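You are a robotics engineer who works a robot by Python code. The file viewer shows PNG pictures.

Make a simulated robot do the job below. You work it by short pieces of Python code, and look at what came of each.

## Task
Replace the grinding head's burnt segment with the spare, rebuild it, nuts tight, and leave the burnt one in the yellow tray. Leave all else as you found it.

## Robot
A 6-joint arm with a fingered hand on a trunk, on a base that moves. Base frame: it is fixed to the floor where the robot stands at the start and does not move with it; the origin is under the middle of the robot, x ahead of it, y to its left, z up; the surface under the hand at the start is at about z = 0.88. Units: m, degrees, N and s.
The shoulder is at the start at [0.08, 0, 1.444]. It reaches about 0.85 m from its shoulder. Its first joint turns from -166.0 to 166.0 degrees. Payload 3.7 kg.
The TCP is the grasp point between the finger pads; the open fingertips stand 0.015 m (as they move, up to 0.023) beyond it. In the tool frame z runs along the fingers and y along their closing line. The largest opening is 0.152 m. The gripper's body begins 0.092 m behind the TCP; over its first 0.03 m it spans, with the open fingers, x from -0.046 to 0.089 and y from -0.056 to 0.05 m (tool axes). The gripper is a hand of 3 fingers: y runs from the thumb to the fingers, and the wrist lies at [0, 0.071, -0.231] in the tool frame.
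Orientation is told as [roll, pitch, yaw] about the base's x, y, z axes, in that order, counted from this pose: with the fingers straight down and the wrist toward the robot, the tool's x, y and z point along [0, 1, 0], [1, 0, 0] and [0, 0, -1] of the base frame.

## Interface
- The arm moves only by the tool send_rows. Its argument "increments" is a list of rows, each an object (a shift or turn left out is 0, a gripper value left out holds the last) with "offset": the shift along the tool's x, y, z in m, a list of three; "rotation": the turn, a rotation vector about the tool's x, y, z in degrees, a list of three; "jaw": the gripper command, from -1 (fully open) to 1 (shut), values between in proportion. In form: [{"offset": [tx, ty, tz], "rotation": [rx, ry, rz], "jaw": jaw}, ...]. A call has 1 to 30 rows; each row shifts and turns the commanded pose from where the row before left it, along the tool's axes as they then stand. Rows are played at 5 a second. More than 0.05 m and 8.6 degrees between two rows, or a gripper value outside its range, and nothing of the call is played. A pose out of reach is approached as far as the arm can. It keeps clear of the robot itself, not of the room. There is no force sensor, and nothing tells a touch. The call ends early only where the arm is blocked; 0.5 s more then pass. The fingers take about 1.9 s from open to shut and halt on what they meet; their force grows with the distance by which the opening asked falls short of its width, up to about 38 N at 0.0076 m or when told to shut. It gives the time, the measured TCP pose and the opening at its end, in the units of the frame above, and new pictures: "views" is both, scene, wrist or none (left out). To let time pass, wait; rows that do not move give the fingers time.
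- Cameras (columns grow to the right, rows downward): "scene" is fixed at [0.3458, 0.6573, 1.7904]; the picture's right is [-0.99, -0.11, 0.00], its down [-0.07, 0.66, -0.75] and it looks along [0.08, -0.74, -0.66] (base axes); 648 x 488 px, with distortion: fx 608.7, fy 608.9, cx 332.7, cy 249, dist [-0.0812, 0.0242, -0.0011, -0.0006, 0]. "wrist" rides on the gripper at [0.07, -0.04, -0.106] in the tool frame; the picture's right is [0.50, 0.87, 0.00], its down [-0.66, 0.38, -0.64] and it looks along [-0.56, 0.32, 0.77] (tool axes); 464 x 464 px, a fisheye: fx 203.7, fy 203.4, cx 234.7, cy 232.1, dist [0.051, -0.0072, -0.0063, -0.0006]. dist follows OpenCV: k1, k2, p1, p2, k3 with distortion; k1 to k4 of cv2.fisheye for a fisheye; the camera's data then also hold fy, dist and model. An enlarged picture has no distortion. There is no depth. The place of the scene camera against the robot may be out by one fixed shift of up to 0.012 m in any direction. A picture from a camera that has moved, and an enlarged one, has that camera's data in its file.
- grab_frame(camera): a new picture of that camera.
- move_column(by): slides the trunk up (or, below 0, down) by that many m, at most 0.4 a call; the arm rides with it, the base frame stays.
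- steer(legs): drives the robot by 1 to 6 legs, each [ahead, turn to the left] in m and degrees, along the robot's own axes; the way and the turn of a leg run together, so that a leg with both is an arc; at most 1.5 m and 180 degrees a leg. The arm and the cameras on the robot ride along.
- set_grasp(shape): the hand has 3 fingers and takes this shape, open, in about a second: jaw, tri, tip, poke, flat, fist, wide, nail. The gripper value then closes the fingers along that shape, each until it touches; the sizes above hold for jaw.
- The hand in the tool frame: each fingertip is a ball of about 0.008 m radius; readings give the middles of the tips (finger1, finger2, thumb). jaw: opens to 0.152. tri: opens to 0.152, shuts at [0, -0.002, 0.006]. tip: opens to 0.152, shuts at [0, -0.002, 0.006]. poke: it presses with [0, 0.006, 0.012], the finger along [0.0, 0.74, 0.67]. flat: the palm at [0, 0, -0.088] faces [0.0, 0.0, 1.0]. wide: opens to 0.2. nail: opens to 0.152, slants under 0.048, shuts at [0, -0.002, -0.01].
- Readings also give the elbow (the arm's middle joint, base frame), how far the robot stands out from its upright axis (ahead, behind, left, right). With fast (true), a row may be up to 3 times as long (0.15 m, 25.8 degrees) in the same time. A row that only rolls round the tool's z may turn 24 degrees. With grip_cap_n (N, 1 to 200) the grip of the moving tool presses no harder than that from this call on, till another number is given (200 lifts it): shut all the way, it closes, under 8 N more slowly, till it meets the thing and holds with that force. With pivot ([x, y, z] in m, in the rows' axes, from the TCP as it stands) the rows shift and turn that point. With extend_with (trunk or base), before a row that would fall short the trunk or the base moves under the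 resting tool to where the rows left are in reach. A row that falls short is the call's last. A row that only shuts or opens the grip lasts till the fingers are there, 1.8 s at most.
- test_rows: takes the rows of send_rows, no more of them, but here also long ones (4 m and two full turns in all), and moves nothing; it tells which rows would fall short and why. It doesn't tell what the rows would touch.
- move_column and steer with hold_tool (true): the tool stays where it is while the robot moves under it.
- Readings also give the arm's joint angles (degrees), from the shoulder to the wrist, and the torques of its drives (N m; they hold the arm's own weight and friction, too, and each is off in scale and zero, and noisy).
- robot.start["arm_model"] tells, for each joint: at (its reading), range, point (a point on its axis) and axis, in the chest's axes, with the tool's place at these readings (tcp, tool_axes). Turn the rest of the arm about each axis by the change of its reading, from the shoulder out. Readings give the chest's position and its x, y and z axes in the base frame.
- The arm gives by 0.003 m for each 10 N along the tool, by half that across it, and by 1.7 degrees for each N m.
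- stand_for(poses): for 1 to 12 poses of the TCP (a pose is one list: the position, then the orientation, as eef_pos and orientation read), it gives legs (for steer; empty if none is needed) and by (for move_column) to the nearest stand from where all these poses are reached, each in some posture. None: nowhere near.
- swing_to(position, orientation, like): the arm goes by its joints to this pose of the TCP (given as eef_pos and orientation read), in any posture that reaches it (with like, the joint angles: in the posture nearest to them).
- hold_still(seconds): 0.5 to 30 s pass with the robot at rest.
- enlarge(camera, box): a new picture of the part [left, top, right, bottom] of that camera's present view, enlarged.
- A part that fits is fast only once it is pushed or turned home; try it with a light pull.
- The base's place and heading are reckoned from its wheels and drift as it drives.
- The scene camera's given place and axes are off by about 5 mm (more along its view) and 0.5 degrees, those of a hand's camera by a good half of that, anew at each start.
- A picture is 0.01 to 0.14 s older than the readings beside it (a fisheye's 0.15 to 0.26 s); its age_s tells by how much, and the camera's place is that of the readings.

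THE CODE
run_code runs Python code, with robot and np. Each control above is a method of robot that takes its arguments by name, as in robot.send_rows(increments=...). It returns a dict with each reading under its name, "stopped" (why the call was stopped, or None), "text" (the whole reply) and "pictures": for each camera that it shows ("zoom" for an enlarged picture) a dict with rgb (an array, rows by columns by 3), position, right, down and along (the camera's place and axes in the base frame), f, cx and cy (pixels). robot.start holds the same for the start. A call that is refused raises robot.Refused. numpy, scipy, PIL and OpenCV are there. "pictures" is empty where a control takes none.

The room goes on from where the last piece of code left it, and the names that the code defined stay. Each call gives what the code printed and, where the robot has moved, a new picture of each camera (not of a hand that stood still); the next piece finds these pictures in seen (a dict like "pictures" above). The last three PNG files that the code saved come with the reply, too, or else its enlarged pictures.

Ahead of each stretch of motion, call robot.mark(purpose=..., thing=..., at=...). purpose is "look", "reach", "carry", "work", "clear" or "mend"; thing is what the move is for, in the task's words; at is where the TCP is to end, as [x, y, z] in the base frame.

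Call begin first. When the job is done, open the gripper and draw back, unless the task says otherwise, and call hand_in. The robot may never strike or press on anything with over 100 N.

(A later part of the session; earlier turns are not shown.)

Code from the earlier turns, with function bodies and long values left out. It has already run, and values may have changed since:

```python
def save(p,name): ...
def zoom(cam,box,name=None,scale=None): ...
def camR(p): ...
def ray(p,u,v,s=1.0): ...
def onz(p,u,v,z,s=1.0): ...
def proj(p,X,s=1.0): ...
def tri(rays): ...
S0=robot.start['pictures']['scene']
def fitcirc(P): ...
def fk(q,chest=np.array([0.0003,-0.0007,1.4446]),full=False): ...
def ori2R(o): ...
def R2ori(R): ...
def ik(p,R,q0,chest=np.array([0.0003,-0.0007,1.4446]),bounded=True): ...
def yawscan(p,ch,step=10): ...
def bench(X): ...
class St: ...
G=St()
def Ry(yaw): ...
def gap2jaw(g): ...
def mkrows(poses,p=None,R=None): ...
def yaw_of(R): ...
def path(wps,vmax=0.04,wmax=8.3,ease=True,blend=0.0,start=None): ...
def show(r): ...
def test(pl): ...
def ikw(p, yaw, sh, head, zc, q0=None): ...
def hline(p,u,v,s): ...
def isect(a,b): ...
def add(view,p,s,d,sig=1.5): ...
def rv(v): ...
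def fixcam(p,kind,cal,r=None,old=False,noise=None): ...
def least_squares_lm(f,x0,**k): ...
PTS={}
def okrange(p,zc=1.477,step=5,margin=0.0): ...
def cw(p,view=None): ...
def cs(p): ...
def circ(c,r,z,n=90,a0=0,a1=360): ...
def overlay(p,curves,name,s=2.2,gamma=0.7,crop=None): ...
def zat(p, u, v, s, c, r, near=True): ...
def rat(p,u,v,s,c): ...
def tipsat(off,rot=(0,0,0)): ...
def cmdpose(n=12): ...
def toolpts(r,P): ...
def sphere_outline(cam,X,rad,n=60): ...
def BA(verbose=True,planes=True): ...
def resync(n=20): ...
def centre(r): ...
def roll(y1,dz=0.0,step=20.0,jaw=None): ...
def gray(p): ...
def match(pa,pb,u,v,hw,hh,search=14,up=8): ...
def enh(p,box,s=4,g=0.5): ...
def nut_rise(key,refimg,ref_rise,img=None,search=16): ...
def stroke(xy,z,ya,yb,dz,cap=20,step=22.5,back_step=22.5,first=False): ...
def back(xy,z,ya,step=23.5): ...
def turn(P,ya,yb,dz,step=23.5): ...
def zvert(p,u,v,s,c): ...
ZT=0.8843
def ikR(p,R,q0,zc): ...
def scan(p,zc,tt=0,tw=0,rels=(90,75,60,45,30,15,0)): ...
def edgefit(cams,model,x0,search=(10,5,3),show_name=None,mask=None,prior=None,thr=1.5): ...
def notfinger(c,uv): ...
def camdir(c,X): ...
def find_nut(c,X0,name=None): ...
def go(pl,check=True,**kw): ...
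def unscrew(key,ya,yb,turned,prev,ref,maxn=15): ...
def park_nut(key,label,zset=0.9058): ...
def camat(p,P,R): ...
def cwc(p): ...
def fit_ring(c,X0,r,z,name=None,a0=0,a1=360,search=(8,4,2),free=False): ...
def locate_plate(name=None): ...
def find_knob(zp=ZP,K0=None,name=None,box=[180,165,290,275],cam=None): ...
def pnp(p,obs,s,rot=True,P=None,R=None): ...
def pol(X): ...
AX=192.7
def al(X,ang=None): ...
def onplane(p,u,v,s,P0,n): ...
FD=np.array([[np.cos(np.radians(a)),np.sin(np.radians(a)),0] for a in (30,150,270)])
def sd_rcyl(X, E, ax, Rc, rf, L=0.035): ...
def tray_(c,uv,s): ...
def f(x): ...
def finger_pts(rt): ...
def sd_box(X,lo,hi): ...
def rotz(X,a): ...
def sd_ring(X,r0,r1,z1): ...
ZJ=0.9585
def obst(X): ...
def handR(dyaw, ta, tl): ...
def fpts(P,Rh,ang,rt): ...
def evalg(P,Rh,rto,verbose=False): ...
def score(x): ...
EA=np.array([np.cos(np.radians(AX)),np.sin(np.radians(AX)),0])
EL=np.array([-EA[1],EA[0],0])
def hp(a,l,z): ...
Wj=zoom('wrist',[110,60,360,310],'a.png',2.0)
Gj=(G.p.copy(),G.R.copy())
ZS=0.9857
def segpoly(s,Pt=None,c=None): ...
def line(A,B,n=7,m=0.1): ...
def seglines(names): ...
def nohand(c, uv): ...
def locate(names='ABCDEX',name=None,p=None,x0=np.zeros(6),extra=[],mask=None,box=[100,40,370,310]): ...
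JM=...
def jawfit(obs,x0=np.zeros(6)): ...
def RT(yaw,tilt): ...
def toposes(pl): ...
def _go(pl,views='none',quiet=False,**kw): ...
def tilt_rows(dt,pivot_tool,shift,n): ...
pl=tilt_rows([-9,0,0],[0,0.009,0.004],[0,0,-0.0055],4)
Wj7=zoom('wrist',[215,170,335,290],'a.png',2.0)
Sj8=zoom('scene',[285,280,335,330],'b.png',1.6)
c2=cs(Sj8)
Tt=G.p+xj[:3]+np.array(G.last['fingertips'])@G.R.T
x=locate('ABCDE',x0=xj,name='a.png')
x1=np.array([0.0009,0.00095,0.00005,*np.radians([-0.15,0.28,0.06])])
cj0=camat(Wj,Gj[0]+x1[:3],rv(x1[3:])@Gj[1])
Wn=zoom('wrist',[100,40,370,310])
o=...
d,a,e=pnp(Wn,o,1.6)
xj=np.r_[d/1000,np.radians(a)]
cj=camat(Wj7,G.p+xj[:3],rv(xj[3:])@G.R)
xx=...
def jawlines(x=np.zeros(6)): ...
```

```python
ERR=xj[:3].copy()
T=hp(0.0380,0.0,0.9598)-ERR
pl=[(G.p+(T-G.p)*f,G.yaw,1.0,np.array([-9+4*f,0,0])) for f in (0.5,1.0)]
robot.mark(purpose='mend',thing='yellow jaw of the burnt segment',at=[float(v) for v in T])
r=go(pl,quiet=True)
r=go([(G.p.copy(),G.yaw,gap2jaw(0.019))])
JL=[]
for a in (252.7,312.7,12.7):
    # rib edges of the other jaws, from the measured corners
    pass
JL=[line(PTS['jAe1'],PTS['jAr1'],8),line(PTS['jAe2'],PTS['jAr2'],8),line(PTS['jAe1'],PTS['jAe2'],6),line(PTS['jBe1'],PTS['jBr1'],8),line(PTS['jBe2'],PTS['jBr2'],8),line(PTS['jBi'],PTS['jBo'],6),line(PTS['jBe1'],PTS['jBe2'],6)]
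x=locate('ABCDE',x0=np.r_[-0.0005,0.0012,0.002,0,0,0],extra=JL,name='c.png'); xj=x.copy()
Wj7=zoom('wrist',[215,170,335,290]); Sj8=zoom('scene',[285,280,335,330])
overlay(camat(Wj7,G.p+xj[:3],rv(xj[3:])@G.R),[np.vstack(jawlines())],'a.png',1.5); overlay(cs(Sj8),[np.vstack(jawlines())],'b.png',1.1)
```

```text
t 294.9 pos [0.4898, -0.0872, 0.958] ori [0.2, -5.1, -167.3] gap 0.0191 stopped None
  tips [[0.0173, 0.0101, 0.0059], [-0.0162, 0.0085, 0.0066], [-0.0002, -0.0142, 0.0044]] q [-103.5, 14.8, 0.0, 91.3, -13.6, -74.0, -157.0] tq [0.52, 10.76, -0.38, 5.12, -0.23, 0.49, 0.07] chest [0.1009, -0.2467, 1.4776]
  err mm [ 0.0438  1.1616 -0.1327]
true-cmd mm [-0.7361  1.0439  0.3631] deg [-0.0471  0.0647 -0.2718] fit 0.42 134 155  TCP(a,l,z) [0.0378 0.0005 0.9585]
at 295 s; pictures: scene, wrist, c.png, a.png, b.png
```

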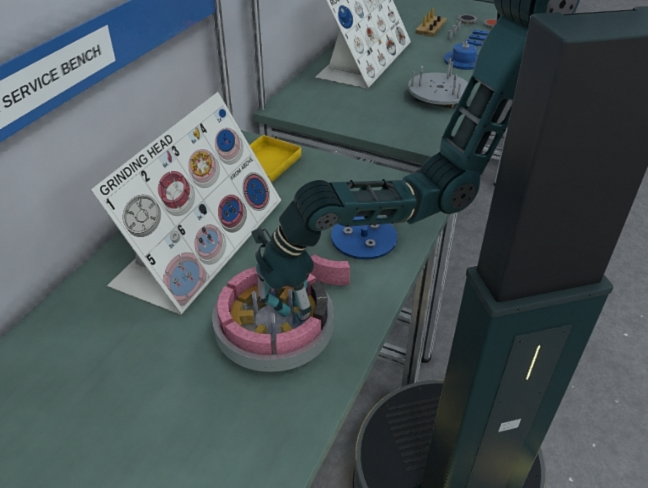

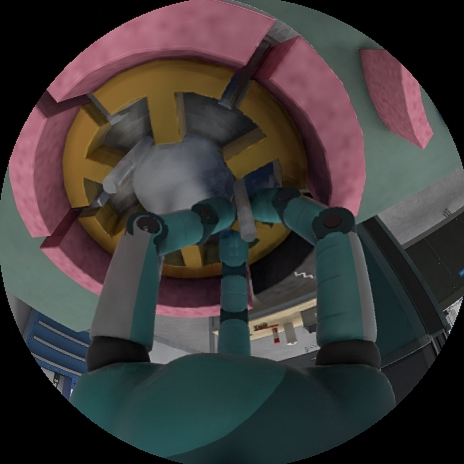

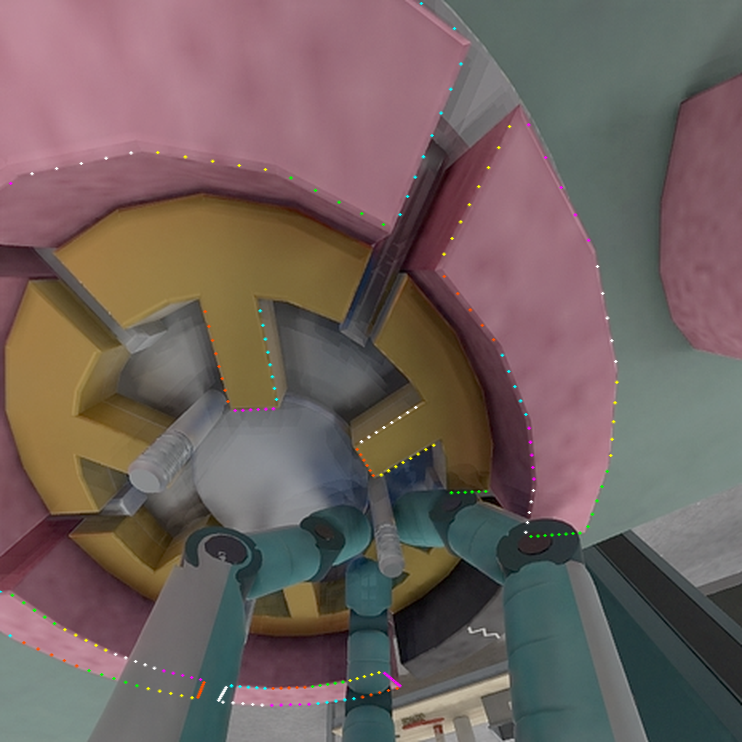

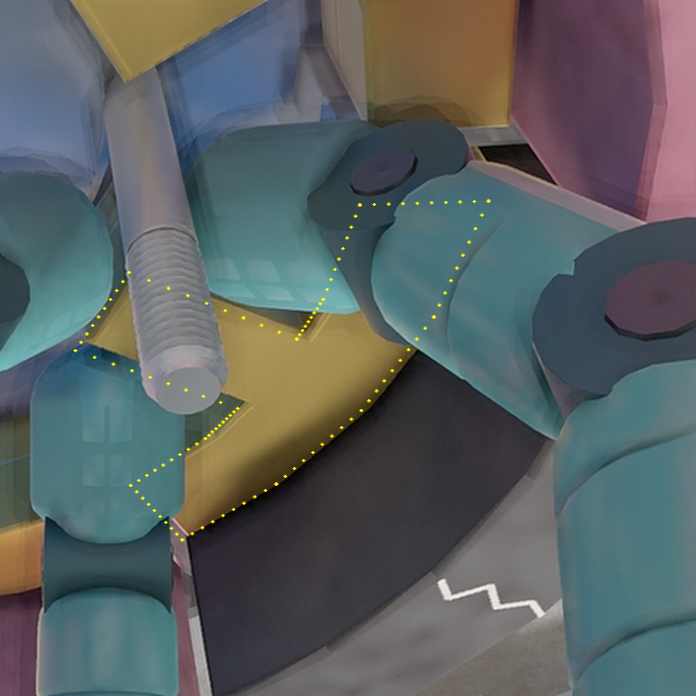

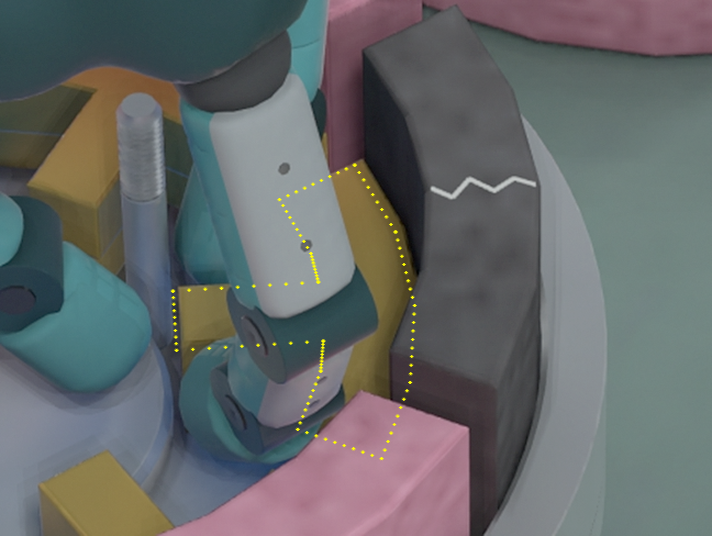

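```python
T=G.p+0.0028*EA+[0,0,-0.0015]
r=go([(T,G.yaw,None)],quiet=True); x=locate('ABCDE',x0=x,extra=JL)
r=go([(T,G.yaw,gap2jaw(0.004))],grip_cap_n=30)
x=locate('ABCDE',x0=x,extra=JL); xj=x.copy()
Wj7=zoom('wrist',[215,170,335,290]); Sj9=zoom('scene',[285,280,335,330])
overlay(camat(Wj7,G.p+xj[:3],rv(xj[3:])@G.R),[np.vstack(jawlines())],'a.png',1.5); overlay(cs(Sj9),[np.vstack(jawlines())],'b.png',1.1)
print('seg',match(Sj8,Sj9,440,170,55,14))
```

```text
true-cmd mm [1.2543 1.707  1.5908] deg [-0.0144 -0.1266  0.336 ] fit 0.29 131 155  TCP(a,l,z) [0.0385 0.0003 0.9582]
t 296.6 pos [0.4876, -0.0874, 0.9583] ori [0.2, -5.2, -167.4] gap 0.0129 stopped None
  tips [[0.0129, 0.0064, 0.0059], [-0.0115, 0.0059, 0.0057], [-0.0004, -0.007, 0.0018]] q [-103.7, 14.4, 0.0, 91.5, -13.7, -73.8, -156.8] tq [0.26, 10.23, -0.31, 4.56, -0.29, 0.15, -0.11] chest [0.1011, -0.2464, 1.4776]
  err mm [0.5753 1.5772 1.6673]
true-cmd mm [-0.4669  2.2915  0.5318] deg [-0.1819  0.3912 -0.2892] fit 0.44 128 155  TCP(a,l,z) [ 0.0401 -0.0006  0.9572]
seg (array([0., 0.]), 1.0)
at 297 s; pictures: scene, wrist, a.png, b.png
```

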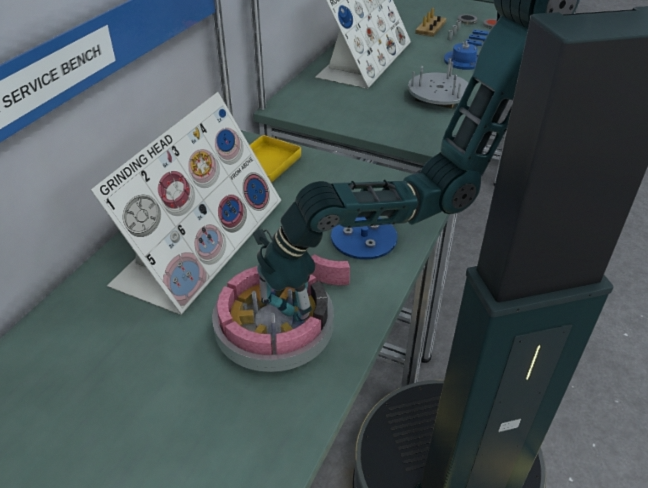

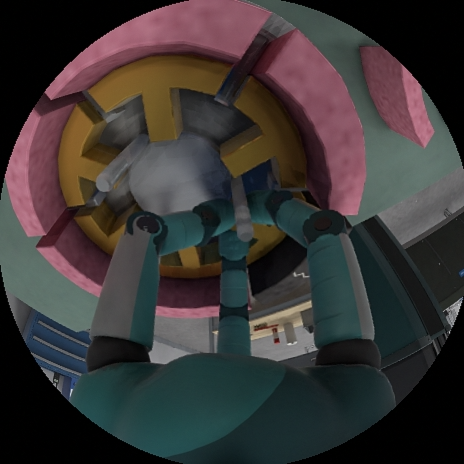

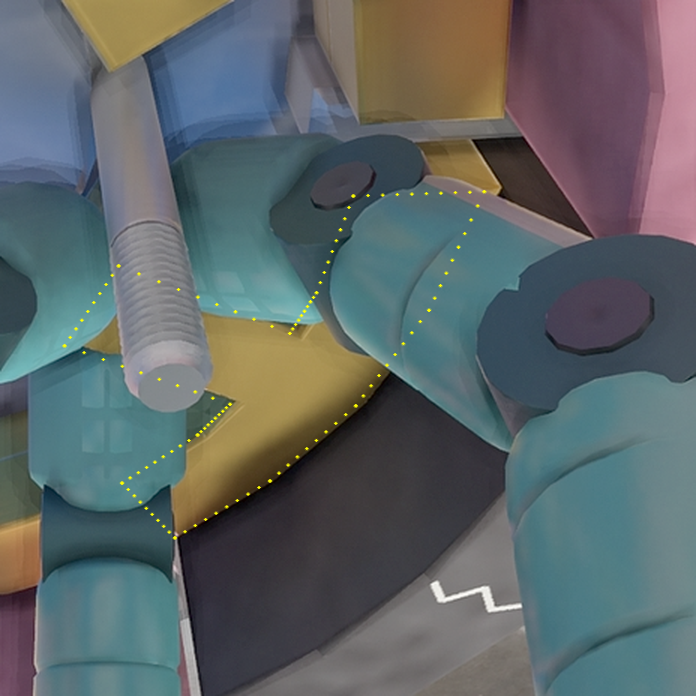

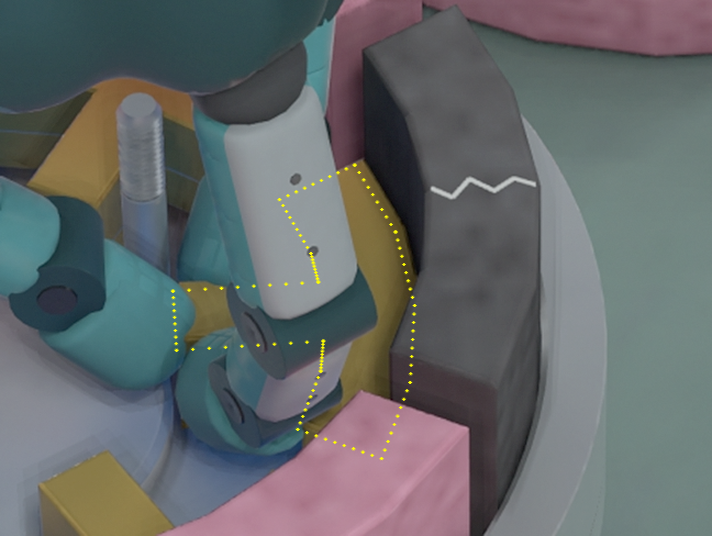

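```python
GJ=(G.p.copy(),xj.copy(),G.tilt.copy())
P0=G.p.copy()
pl=[(P0-0.0020*EA+0.0003*EL+[0,0,0.001],G.yaw,G.jaw,np.array([-5.5,0,0])),(P0-0.0022*EA+0.0004*EL+[0,0,0.003],G.yaw,G.jaw,np.array([-7,0,0])),(P0-0.0022*EA+0.0004*EL+[0,0,0.006],G.yaw,G.jaw,np.array([-7.5,0,0])),(P0-0.0022*EA+0.0004*EL+[0,0,0.009],G.yaw,G.jaw,np.array([-7.5,0,0]))]
robot.mark(purpose='carry',thing='yellow jaw of the burnt segment',at=[0.37,-0.17,0.91])
r=go(pl)
x=locate('ABCDE',x0=x,extra=JL); xj=x.copy()
Wj7=zoom('wrist',[215,170,335,290]); Sj10=zoom('scene',[285,280,335,330])
xx=np.array([0,0,0.008,0,0,0])
overlay(camat(Wj7,G.p+xj[:3],rv(xj[3:])@G.R),[np.vstack(jawlines(xx))],'a.png',1.5); overlay(cs(Sj10),[np.vstack(jawlines(xx))],'b.png',1.1)
print('seg',match(Sj8,Sj10,440,170,55,14))
```

```text
t 297.9 pos [0.4866, -0.0882, 0.964] ori [-0.1, -7.3, -167.4] gap 0.013 stopped None
  tips [[0.0129, 0.0064, 0.0059], [-0.0115, 0.0059, 0.0057], [-0.0001, -0.0054, 0.0021]] q [-102.9, 15.8, 0.0, 91.4, -12.1, -76.6, -157.9] tq [1.33, 12.12, 0.36, 5.83, -0.87, 0.25, -0.3] chest [0.1019, -0.2468, 1.4769]
  err mm [-2.6588  0.6838 -1.6327]
true-cmd mm [-2.1854  1.888  -2.1888] deg [ 0.5896 -0.1255 -0.3536] fit 0.41 143 166  TCP(a,l,z) [ 0.0396 -0.0002  0.9634]
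seg (array([ 5.375, -0.875]), 0.984)
at 298 s; pictures: scene, wrist, a.png, b.png
```

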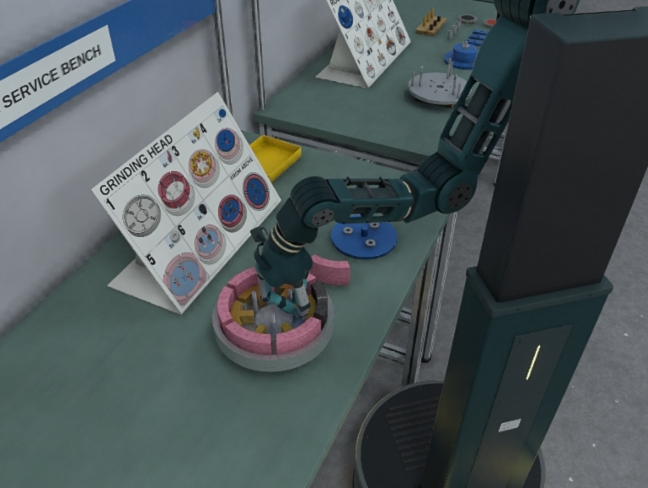

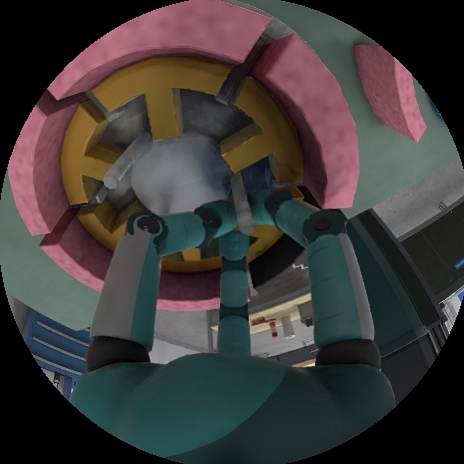

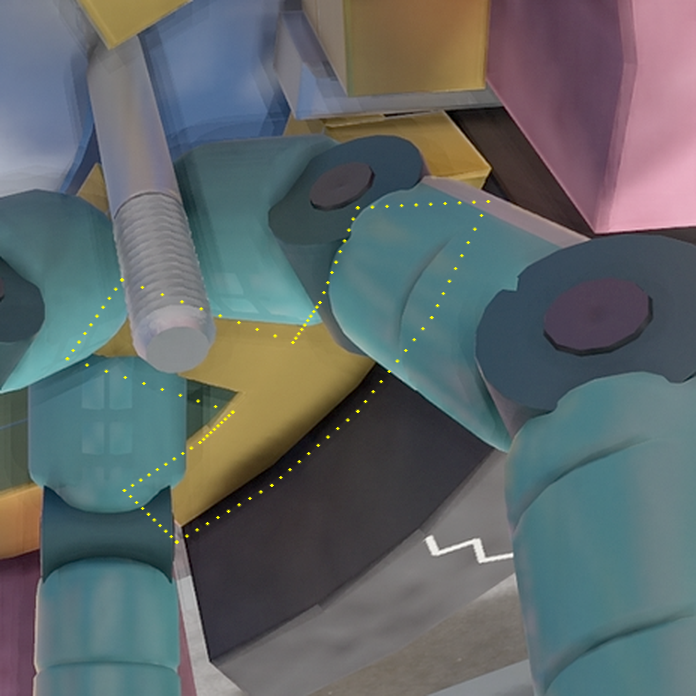

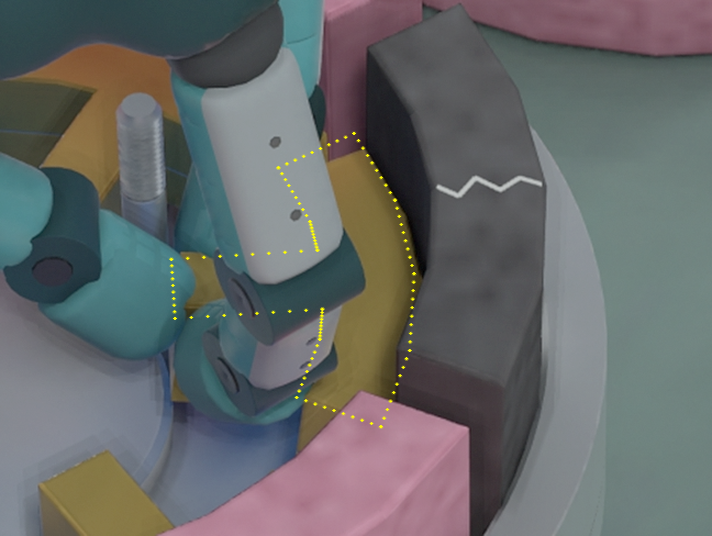

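```python
cj=camat(Wj7,G.p+xj[:3],rv(xj[3:])@G.R); c2=cs(Sj10)
xx=jawfit([(cj,1.5,'rootF',(241,392)),(cj,1.5,'outS',(489,176)),(cj,1.5,'outF',(184,525)),(c2,1.1,'inF',(301,420)),(c2,1.1,'outS',(366,151))])
def in_jaw(X,xx):
    C=np.array([0.06,0,0.95]); return rv(xx[3:]).T@(al(X)-C-xx[:3])+C
def sph_centres(xj):
    out=[]
    for i,t in enumerate(G.last['fingertips']):
        c=np.array(t)+FD[i]*0.005+[0,0,-0.0015]; out.append(G.p+xj[:3]+rv(xj[3:])@G.R@c)
    return out
print([in_jaw(c,xx).round(4) for c in sph_centres(xj)])
Wj8=zoom('wrist',[205,165,335,295])
cj=camat(Wj8,G.p+xj[:3],rv(xj[3:])@G.R)
overlay(cj,[np.vstack(jawlines(xx))],'a.png',2.2); overlay(c2,[np.vstack(jawlines(xx))],'b.png',1.6)
```

```text
shift a,l,z mm [3.137  0.186  2.4939] rot about a,l,z [-1.9028 -8.2065 -0.57  ] res [-3.1 -5.2 -1.2  3.  -1.3  0.5  5.2 -5.1  0.1  0.2 -0.2 -0.7 -0. ]
[array([0.0471, 0.0163, 0.96  ]), array([ 0.0467, -0.0168,  0.9595]), array([ 0.0279, -0.0012,  0.9637])]
at 298 s; pictures: a.png, b.png
```

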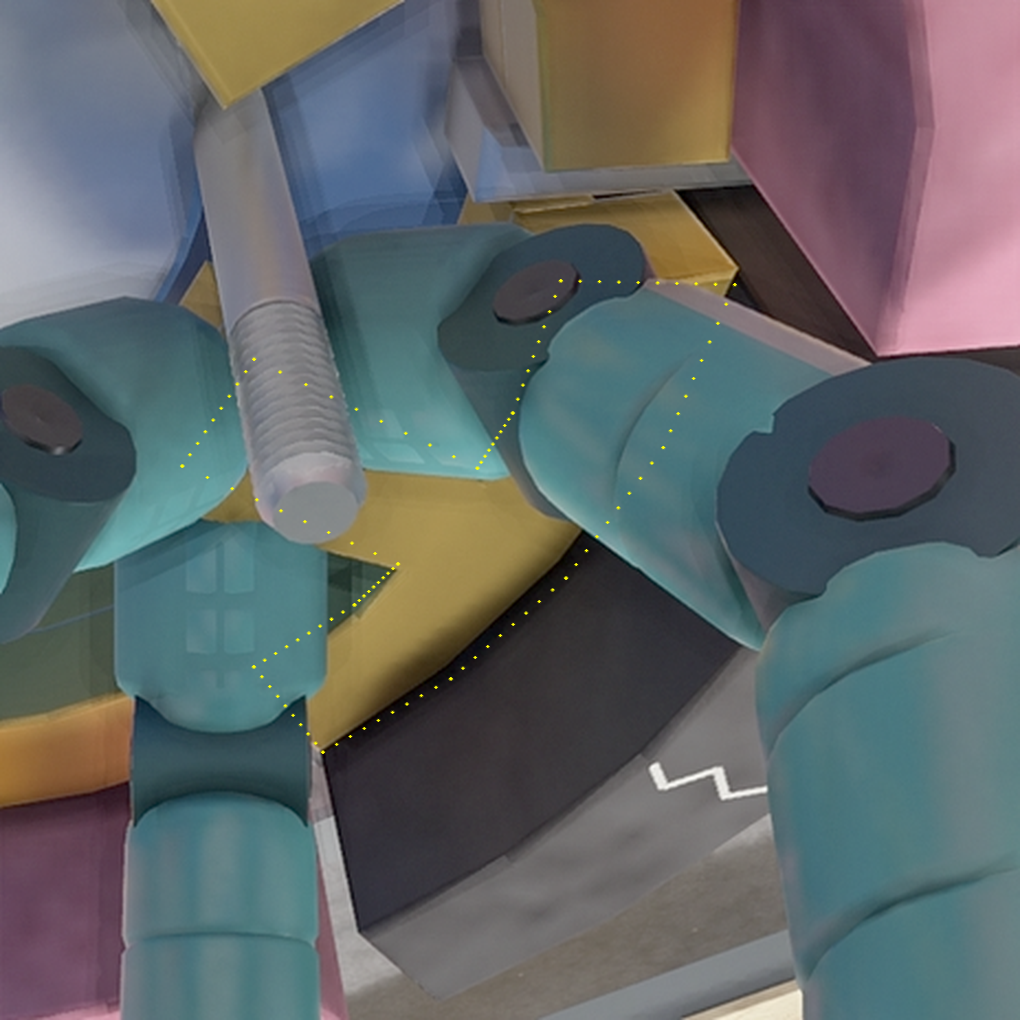

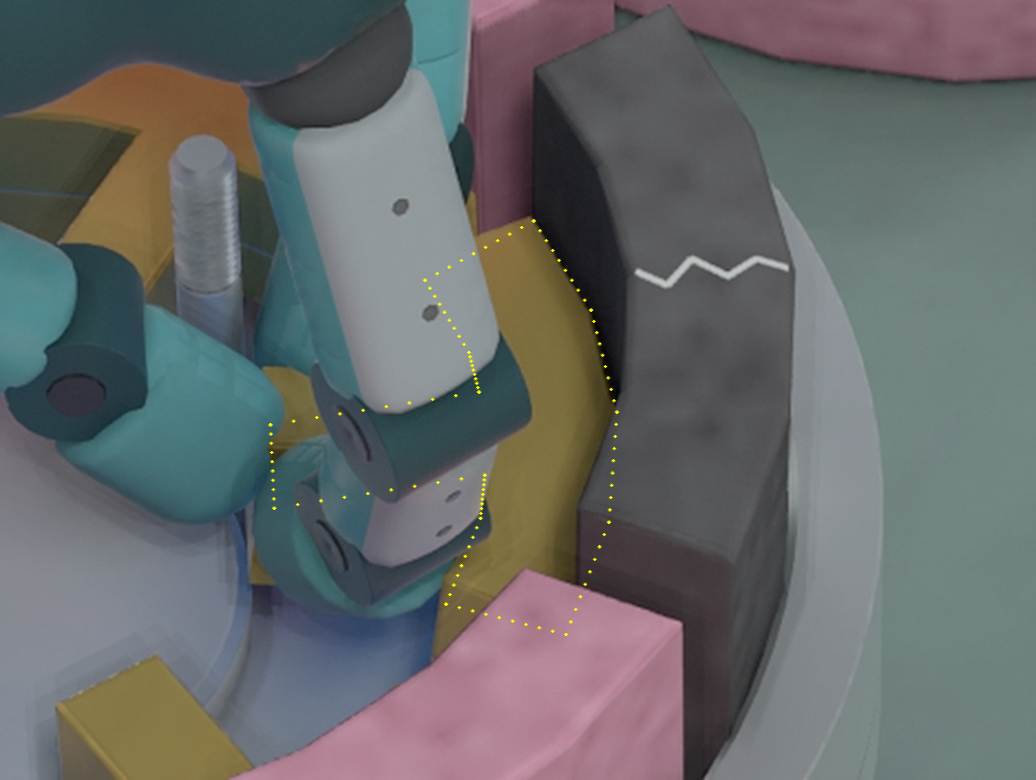

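```python
JM.update({'endS':(0.037,0.007,ZJ),'endFb':(0.037,-0.007,0.9365),'endSb':(0.037,0.007,0.9365)})
xx=jawfit([(cj,2.2,'rootF',(400,568)),(cj,2.2,'outS',(738,270)),(cj,2.2,'outF',(322,749)),(c2,1.6,'inF',(443,586)),(c2,1.6,'outS',(532,217)),(c2,1.6,'endS',(262,366)),(c2,1.6,'endFb',(251,585)),(cj,2.2,'endSb',(207,262)),(cj,2.2,'outSm',(673,191))])
print([in_jaw(c,xx).round(4) for c in sph_centres(xj)])
```

```text
shift a,l,z mm [0.4644 1.0501 4.7883] rot about a,l,z [-1.8526  7.0992 -0.8414] res [ 1.9  0.9 -2.9  2.3  1.  -6.2 -2.1 -6.3 -2.7  1.7  1.3  3.3 -0.4 -1.3  4.   0.7 -2.   2.2 -0.2  0.6 -0.1]
[array([0.0478, 0.0155, 0.9543]), array([ 0.0476, -0.0175,  0.9536]), array([ 0.0284, -0.0019,  0.9528])]
at 298 s; pictures: none, as the robot has not moved
```

```python
pl=tilt_rows([-8,0,0],[0,0.021,0.011],np.array([0,0,0.002])-0.0008*EL,3)
print([al(q[0]).round(4) for q in pl])
q=pl[-1]; pl+=[(q[0]+[0,0,0.003*i],q[1],q[2],q[3]) for i in (1,2)]
r=go(pl)
x=locate('ABCDE',x0=np.r_[-0.001,0.0015,0,0,0,0],extra=JL); xj=x.copy()
Wj8=zoom('wrist',[205,165,335,295]); Sj11=zoom('scene',[285,280,335,330])
xx=np.array([0,0,0.012,0,0,0])
cj=camat(Wj8,G.p+xj[:3],rv(xj[3:])@G.R); c2=cs(Sj11)
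overlay(cj,[np.vstack(jawlines(xx))],'a.png',1.8); overlay(c2,[np.vstack(jawlines(xx))],'b.png',1.3)
print('seg',match(Sj8,Sj11,440,170,55,14))
```

```text
[array([0.0376, 0.0018, 0.9653]), array([0.0373, 0.0016, 0.9649]), array([0.037 , 0.0013, 0.9645])]
t 299.4 pos [0.4903, -0.0878, 0.9719] ori [0.2, -15.4, -167.6] gap 0.0126 stopped None
  tips [[0.0129, 0.0064, 0.0059], [-0.0115, 0.0059, 0.0057], [-0.0001, -0.0054, 0.0021]] q [-101.3, 22.1, 0.0, 83.7, -8.8, -82.8, -159.8] tq [-0.12, 12.53, -0.24, 5.1, -0.14, 0.07, 0.03] chest [0.1003, -0.2472, 1.4774]
  err mm [0.3198 0.1011 1.4442]
true-cmd mm [-1.4135  0.6592 -1.1226] deg [ 0.3106 -0.2745 -0.2771] fit 0.51 133 173  TCP(a,l,z) [0.0382 0.0003 0.9693]
seg (array([ 0.   , -0.125]), 0.999)
at 299 s; pictures: scene, wrist, a.png, b.png
```

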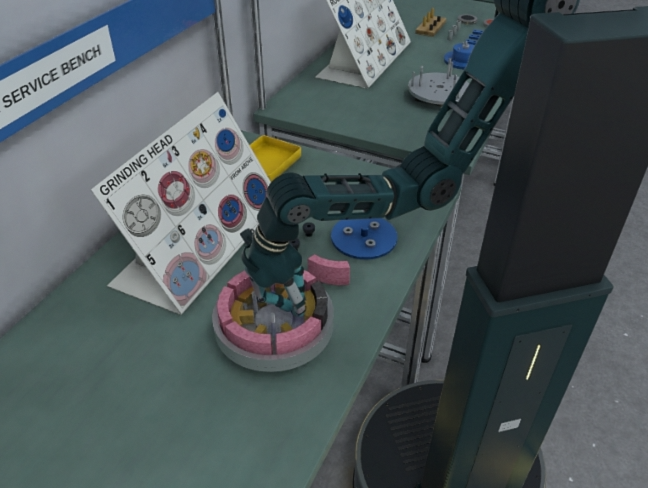

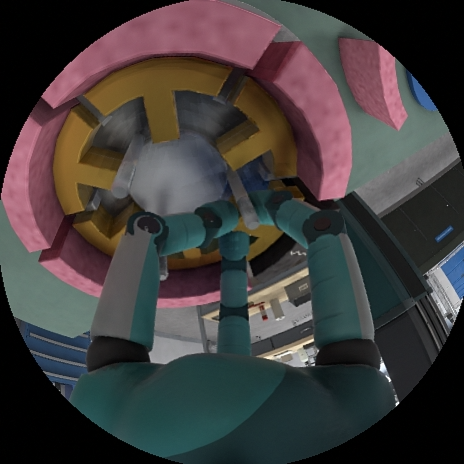

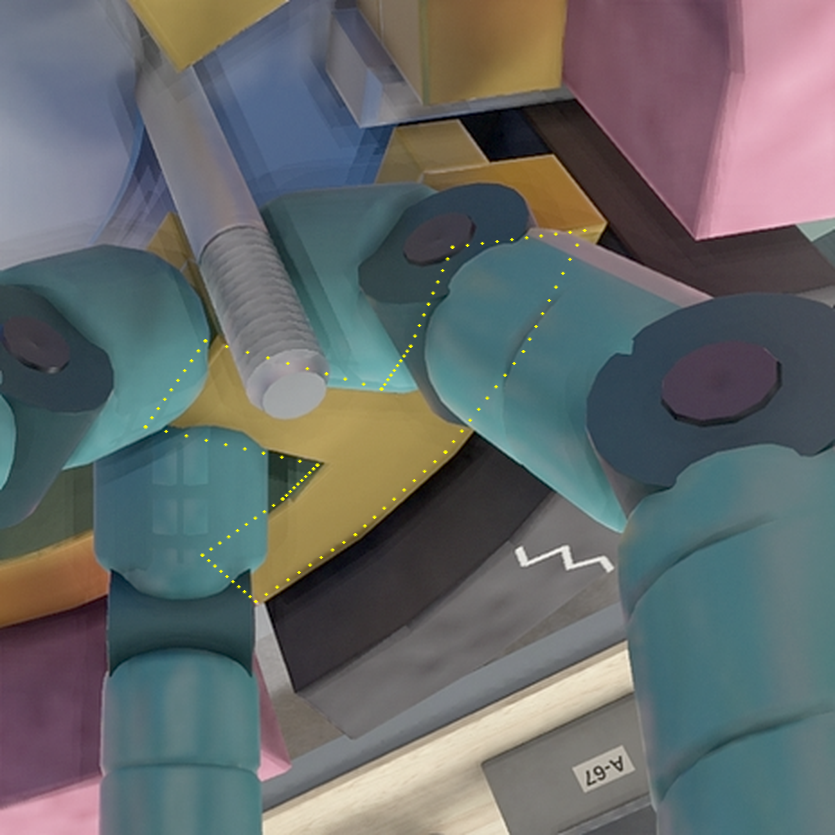

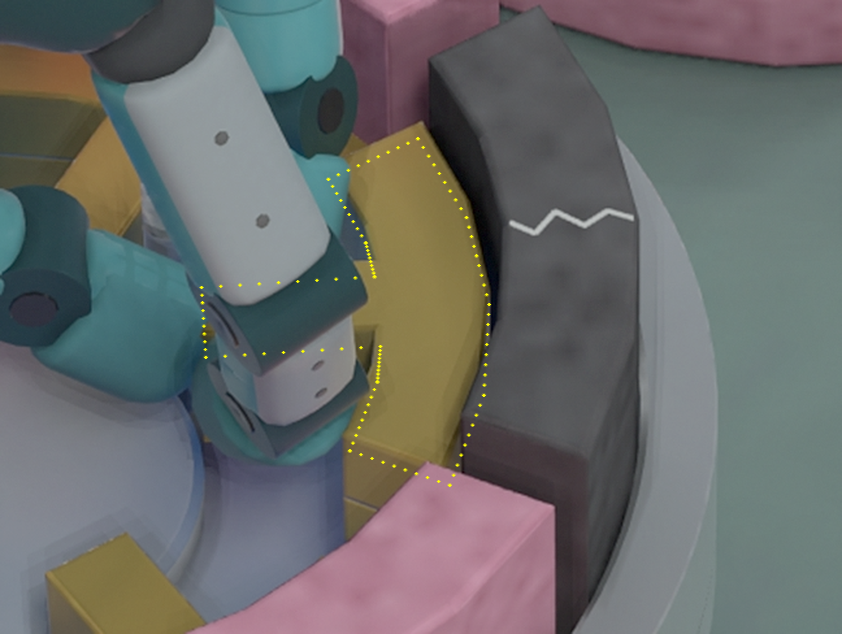

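```python
xx=jawfit([(cj,1.8,'rootF',(326,464)),(cj,1.8,'outS',(606,221)),(cj,1.8,'outF',(258,603)),(cj,1.8,'outSm',(555,154)),(cj,1.8,'inSb',(397,125)),(cj,1.8,'endSb',(171,213)),(c2,1.3,'outS',(422,122)),(c2,1.3,'inF',(344,438))])
print([in_jaw(c,xx).round(4) for c in sph_centres(xj)]); TCPJ=in_jaw(G.p+xj[:3],xx); print('TCP in jaw',TCPJ)
JAWHOLD=dict(xx=xx.copy(),xj=xj.copy(),p=G.p.copy(),tilt=G.tilt.copy(),img=Wj8)
PJ=np.array([0.49,-0.525]); zset=ZT+(TCPJ[2]-0.9365)
print('zset',zset)
pl=path([(G.p+[0,0,0.050],None,None)],vmax=0.008,ease=False)
r=go(pl)
Wj9=zoom('wrist',[205,165,335,295],'a.png',1.8)
```

```text
shift a,l,z mm [-0.1953  2.0071 13.3478] rot about a,l,z [-0.1402  0.721  -1.1865] res [ 1.4 -2.2 -2.   3.5  2.2 -3.7 -3.9  2.5  0.9  1.3  1.6 -2.1 -1.8  1.7 -0.2 -5.2 -0.   0.1 -0.1]
[array([0.0479, 0.0153, 0.9539]), array([ 0.0479, -0.0178,  0.954 ]), array([ 0.0286, -0.0024,  0.9523])]
TCP in jaw [ 0.0384 -0.0021  0.9557]
zset 0.9035092093007593
t 301.3 pos [0.4914, -0.0875, 1.0206] ori [0.2, -15.4, -167.5] gap 0.0121 stopped None
  tips [[0.0129, 0.0064, 0.0059], [-0.0115, 0.0059, 0.0057], [-0.0001, -0.0054, 0.0021]] q [-101.3, 24.1, 0.0, 91.7, -8.7, -92.6, -161.3] tq [-0.64, 13.8, -0.16, 4.83, -0.14, 0.2, 0.0] chest [0.1002, -0.2469, 1.4774]
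  err mm [1.4198 0.4011 0.1442]
at 301 s; pictures: scene, wrist, a.png
```

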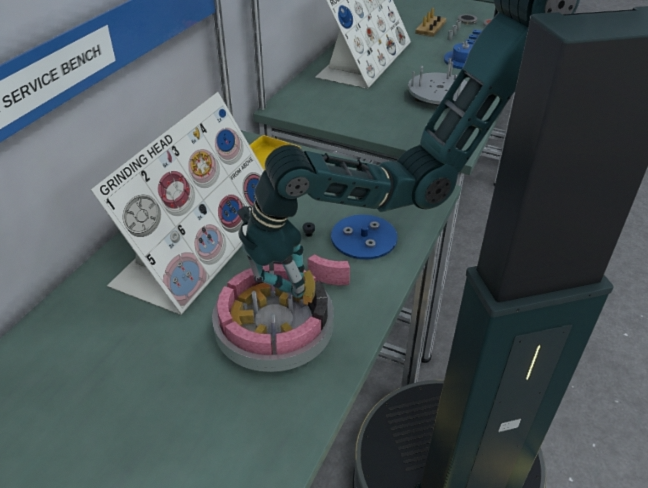

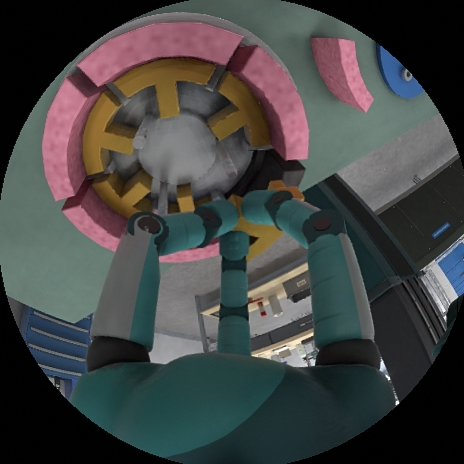

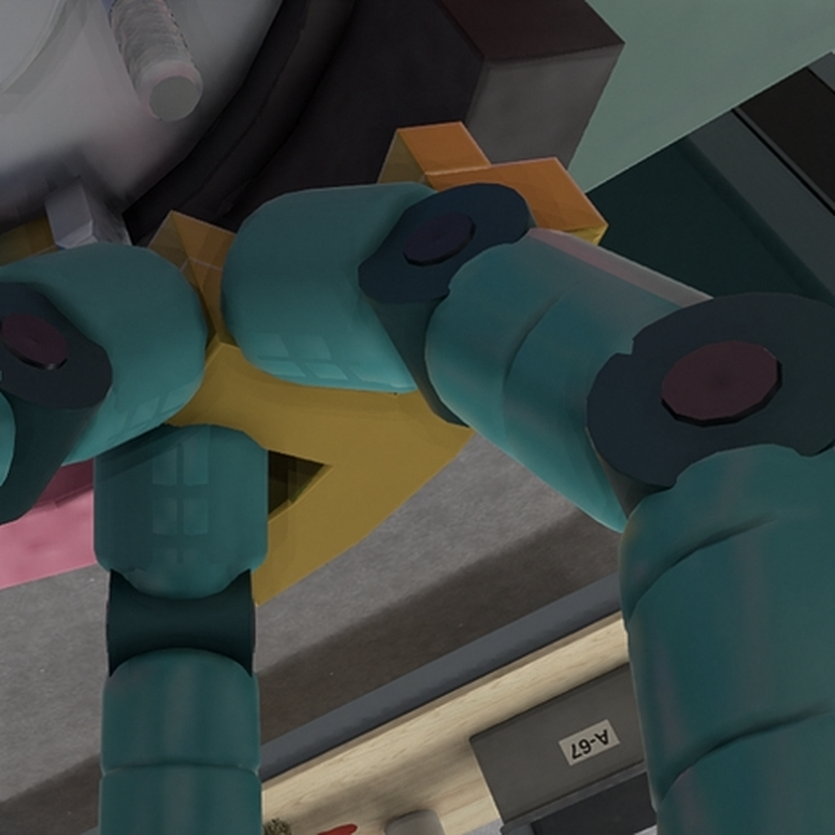

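```python
pl=path([((0.487,-0.11,1.03),188,None),((0.478,-0.25,1.02),162,None),((0.482,-0.47,0.975),126,None),((PJ[0],PJ[1],0.945),120,None),((PJ[0],PJ[1],0.912),120,None)],vmax=0.033,wmax=6,blend=0.8)
pl+=path([((PJ[0],PJ[1],0.9015),120,None)],vmax=0.004,ease=False,start=pl[-1])
robot.mark(purpose='carry',thing='yellow jaw of the burnt segment',at=[float(PJ[0]),float(PJ[1]),0.903])
r=go(pl)
Wj10=zoom('wrist',[205,165,335,295],'a.png',1.5)
u,v=proj(cs(S0),[PJ[0]-0.01,PJ[1]+0.02,0.9])[0]; PJB=[int(u-30),int(v-30),int(u+30),int(v+20)]; Sa=zoom('scene',PJB,'b.png',1.2)
```

```text
t 305.8 pos [0.4899, -0.524, 0.9038] ori [0.1, -15.5, 119.8] gap 0.0114 stopped None
  tips [[0.0129, 0.0064, 0.0059], [-0.0109, 0.0058, 0.0053], [-0.0009, -0.0056, 0.0033]] q [-38.9, 18.8, 0.0, 74.3, -13.1, -72.3, -147.2] tq [0.11, 11.46, -0.18, 5.16, -0.15, 0.33, 0.07] chest [0.1001, -0.2472, 1.4774]
  err mm [-0.1  1.   2.3]
at 306 s; pictures: scene, wrist, a.png, b.png
```

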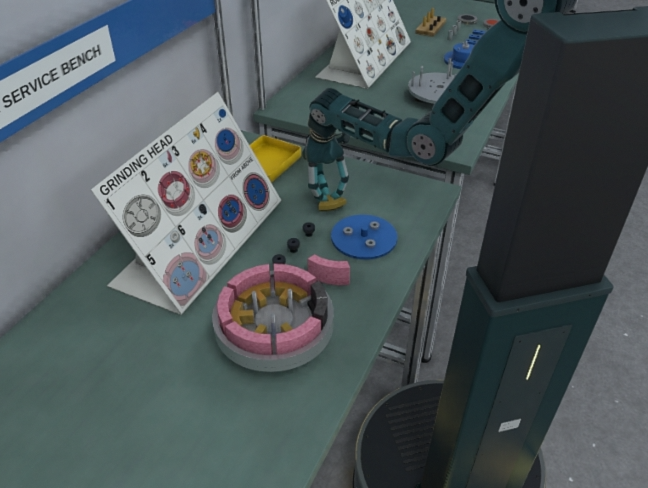

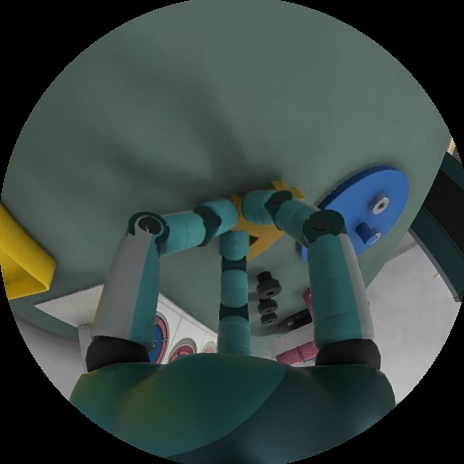

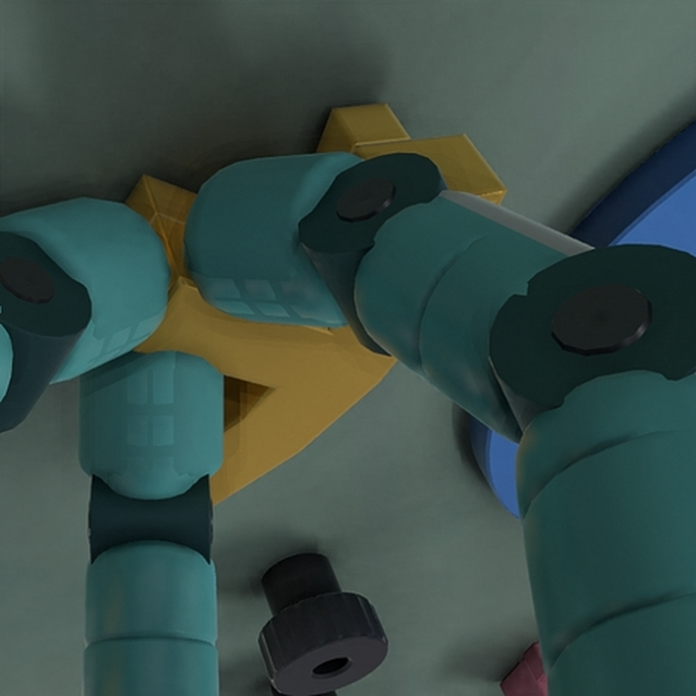

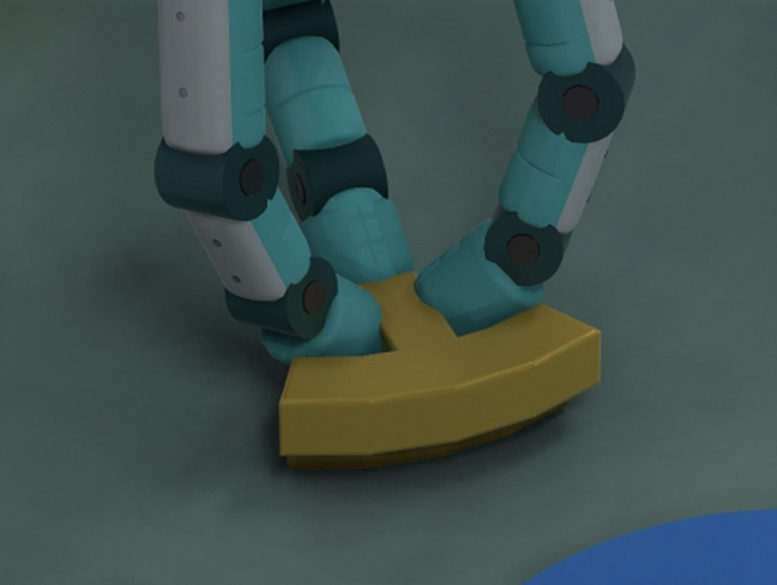

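```python
GPJ=(G.p.copy(),G.yaw,G.tilt.copy())
robot.mark(purpose='clear',thing='yellow jaw of the burnt segment',at=[float(PJ[0]),float(PJ[1]),0.94])
r=go([(G.p+[0,0,0.003],G.yaw,gap2jaw(0.026))],quiet=True)
T=hp(0.0953,0,1.012)
pl=path([((PJ[0],PJ[1],0.93),120,None)],vmax=0.012,ease=False)
pl2=path([((PJ[0]-0.004,PJ[1]+0.02,0.965),123,gap2jaw(0.03)),((0.445,-0.25,1.015),168,gap2jaw(0.04)),(T+[0,-0.012,0.006],191,gap2jaw(0.042)),(T,AX,gap2jaw(0.042))],vmax=0.04,wmax=7.5,blend=0.7,start=pl[-1])
def with_tilt(pl,t0,t1,f0=0.0,f1=0.8):
    n=len(pl); return [(q[0],q[1],q[2],np.array(t0)+(np.array(t1)-np.array(t0))*float(np.clip(((i+1)/n-f0)/(f1-f0),0,1))) for i,q in enumerate(pl)]
pl+=with_tilt(pl2,G.tilt,np.zeros(3))
robot.mark(purpose='reach',thing='burnt segment',at=[float(v) for v in hp(0.0953,0,0.977)])
r=go(pl)
x=locate('ABCDE',x0=np.zeros(6),extra=JL,name='a.png'); xj=x.copy()
Sa=zoom('scene',PJB,'b.png',1.0); SJ0=Sa
Wx=zoom('wrist',[150,110,330,290],'c.png',1.8)
```

```text
t 310.4 pos [0.4332, -0.0995, 1.0152] ori [0.3, -0.2, -167.2] gap 0.0399 stopped None
  tips [[0.0248, 0.014, 0.0065], [-0.0244, 0.0138, 0.0072], [-0.0004, -0.0282, 0.0059]] q [-109.2, 5.9, 0.0, 114.8, -18.0, -84.7, -155.7] tq [0.4, 8.26, -0.27, 4.37, -0.37, 0.37, -0.04] chest [0.1005, -0.2471, 1.4774]
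  err mm [ 0.3684 -0.0487  3.2   ]
true-cmd mm [ 0.7067 -0.3416  1.4802] deg [ 0.0365 -0.0283 -0.3933] fit 0.25 166 172  TCP(a,l,z) [0.0947 0.0005 1.0135]
at 310 s; pictures: scene, wrist, a.png, b.png, c.png
```

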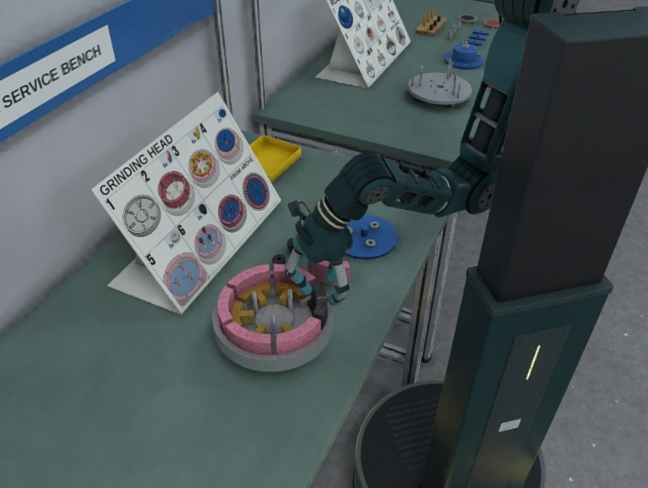

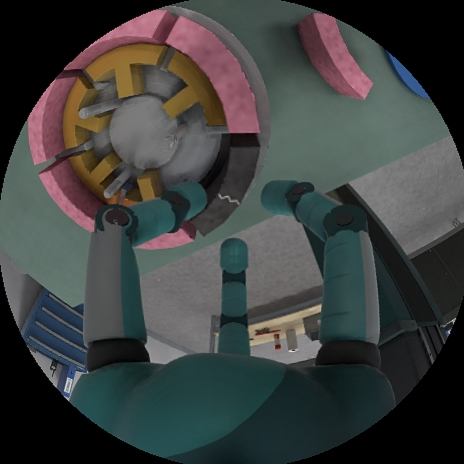

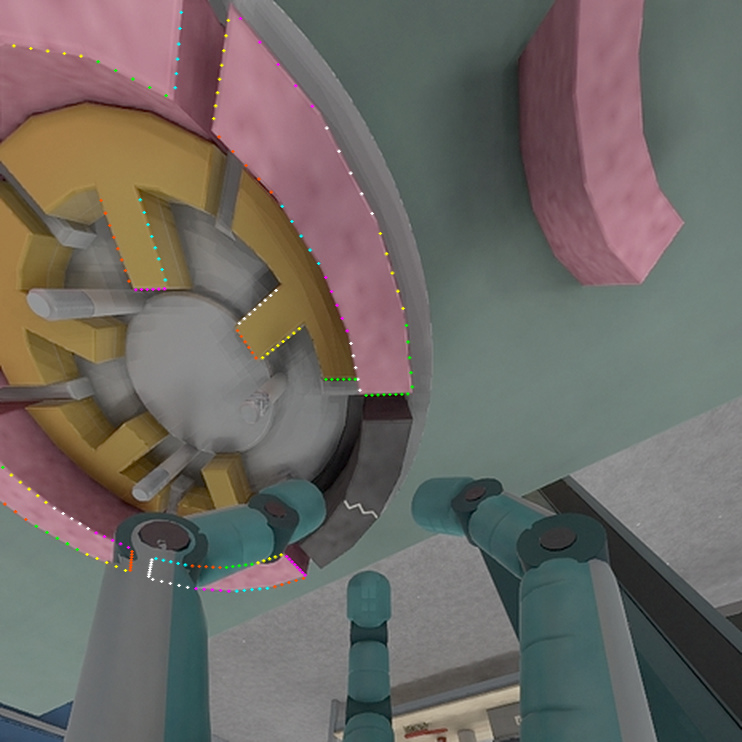

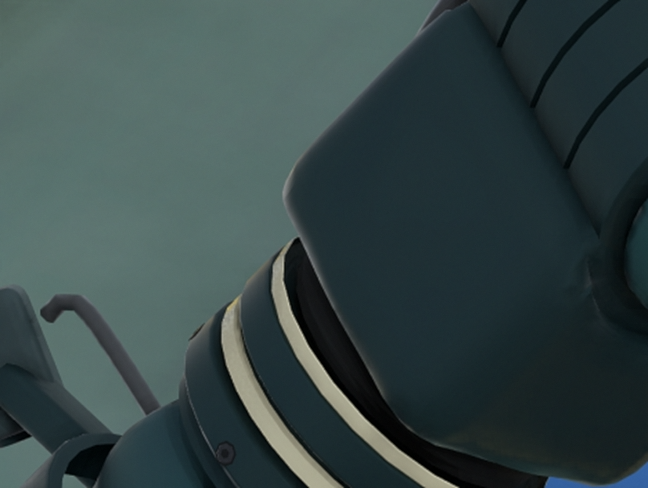

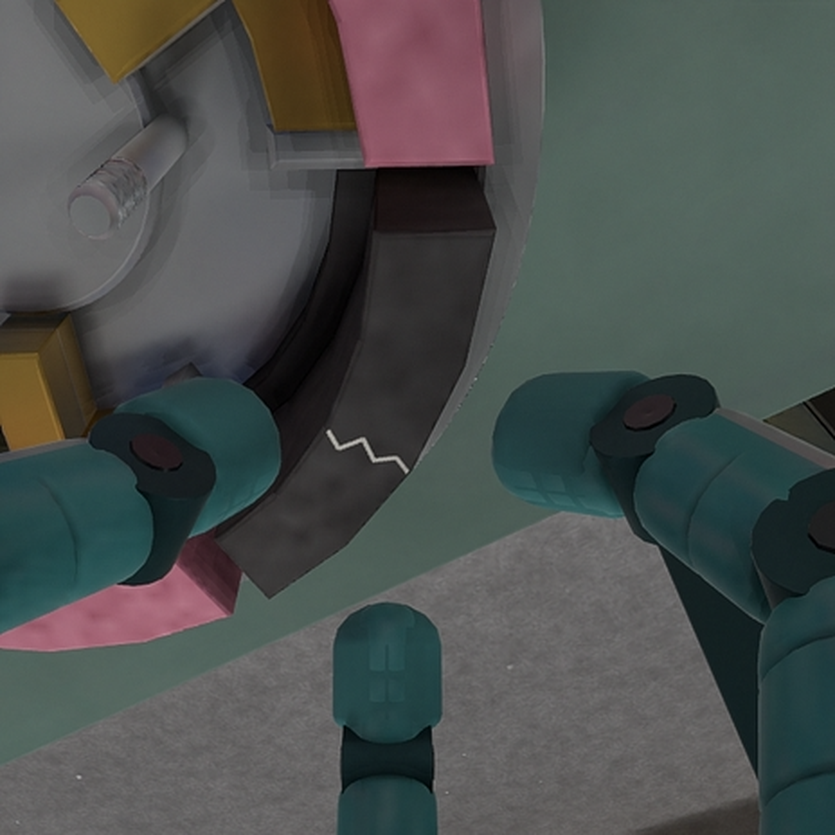

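```python
cx_=camat(Wx,G.p+xj[:3],rv(xj[3:])@G.R)
print({k:al(onz(cx_,*v,ZS,1.8)).round(4) for k,v in {'o1':(496,230),'i1':(372,232),'o2':(271,599),'i2':(214,537),'Bo':(493,165),'Bi':(365,166)}.items()})
ERR=xj[:3].copy()
T=hp(0.0955,0,0.9765)-ERR
r=go(path([(T,None,gap2jaw(0.038))],vmax=0.013))
x=locate('ABCDE',x0=x,extra=JL)
robot.mark(purpose='work',thing='burnt segment',at=[float(v) for v in T])
r=go([(G.p.copy(),G.yaw,1.0)],grip_cap_n=20)
x=locate('ABCDE',x0=x,extra=JL); xj=x.copy()
Wx2=zoom('wrist',[150,110,330,290],'a.png',1.6); Sx=zoom('scene',[275,255,360,345],'b.png',1.2)
```

```text
{'o1': array([0.0894, 0.0461, 0.9857]), 'i1': array([0.072 , 0.0362, 0.9857]), 'o2': array([ 0.0892, -0.0445,  0.9857]), 'i2': array([ 0.0717, -0.0342,  0.9857]), 'Bo': array([0.0837, 0.0538, 0.9857]), 'Bi': array([0.0666, 0.0442, 0.9857])}
t 311.6 pos [0.4319, -0.0985, 0.9754] ori [0.2, -0.2, -167.2] gap 0.0387 stopped None
  tips [[0.0246, 0.0141, 0.0061], [-0.024, 0.0139, 0.0062], [0.0007, -0.0274, 0.0056]] q [-109.3, 3.6, 0.0, 109.0, -18.5, -77.1, -153.0] tq [0.17, 6.79, 0.07, 5.07, -0.21, 0.56, 0.05] chest [0.1006, -0.2468, 1.4774]
  err mm [-0.0297  0.6537  0.3802]
true-cmd mm [-0.5773  1.3412  3.9554] deg [-0.1677 -0.0303 -0.0275] fit 0.28 122 137  TCP(a,l,z) [ 0.0964 -0.0019  0.979 ]
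t 312.7 pos [0.4316, -0.0988, 0.9754] ori [0.2, -0.2, -167.2] gap 0.0236 stopped None
  tips [[0.0141, 0.0078, 0.0042], [-0.0138, 0.0076, 0.0053], [-0.0001, -0.0218, 0.0059]] q [-109.3, 3.5, 0.0, 109.1, -18.5, -77.1, -153.0] tq [0.02, 7.74, -0.25, 4.73, -0.4, 0.53, 0.04] chest [0.1005, -0.2469, 1.4774]
  err mm [-0.3297  0.3537  0.3802]
true-cmd mm [-0.4795  0.7389  1.3169] deg [-0.2239 -0.0625  0.0163] fit 0.22 128 143  TCP(a,l,z) [ 0.0964 -0.0013  0.9763]
at 313 s; pictures: scene, wrist, a.png, b.png
```

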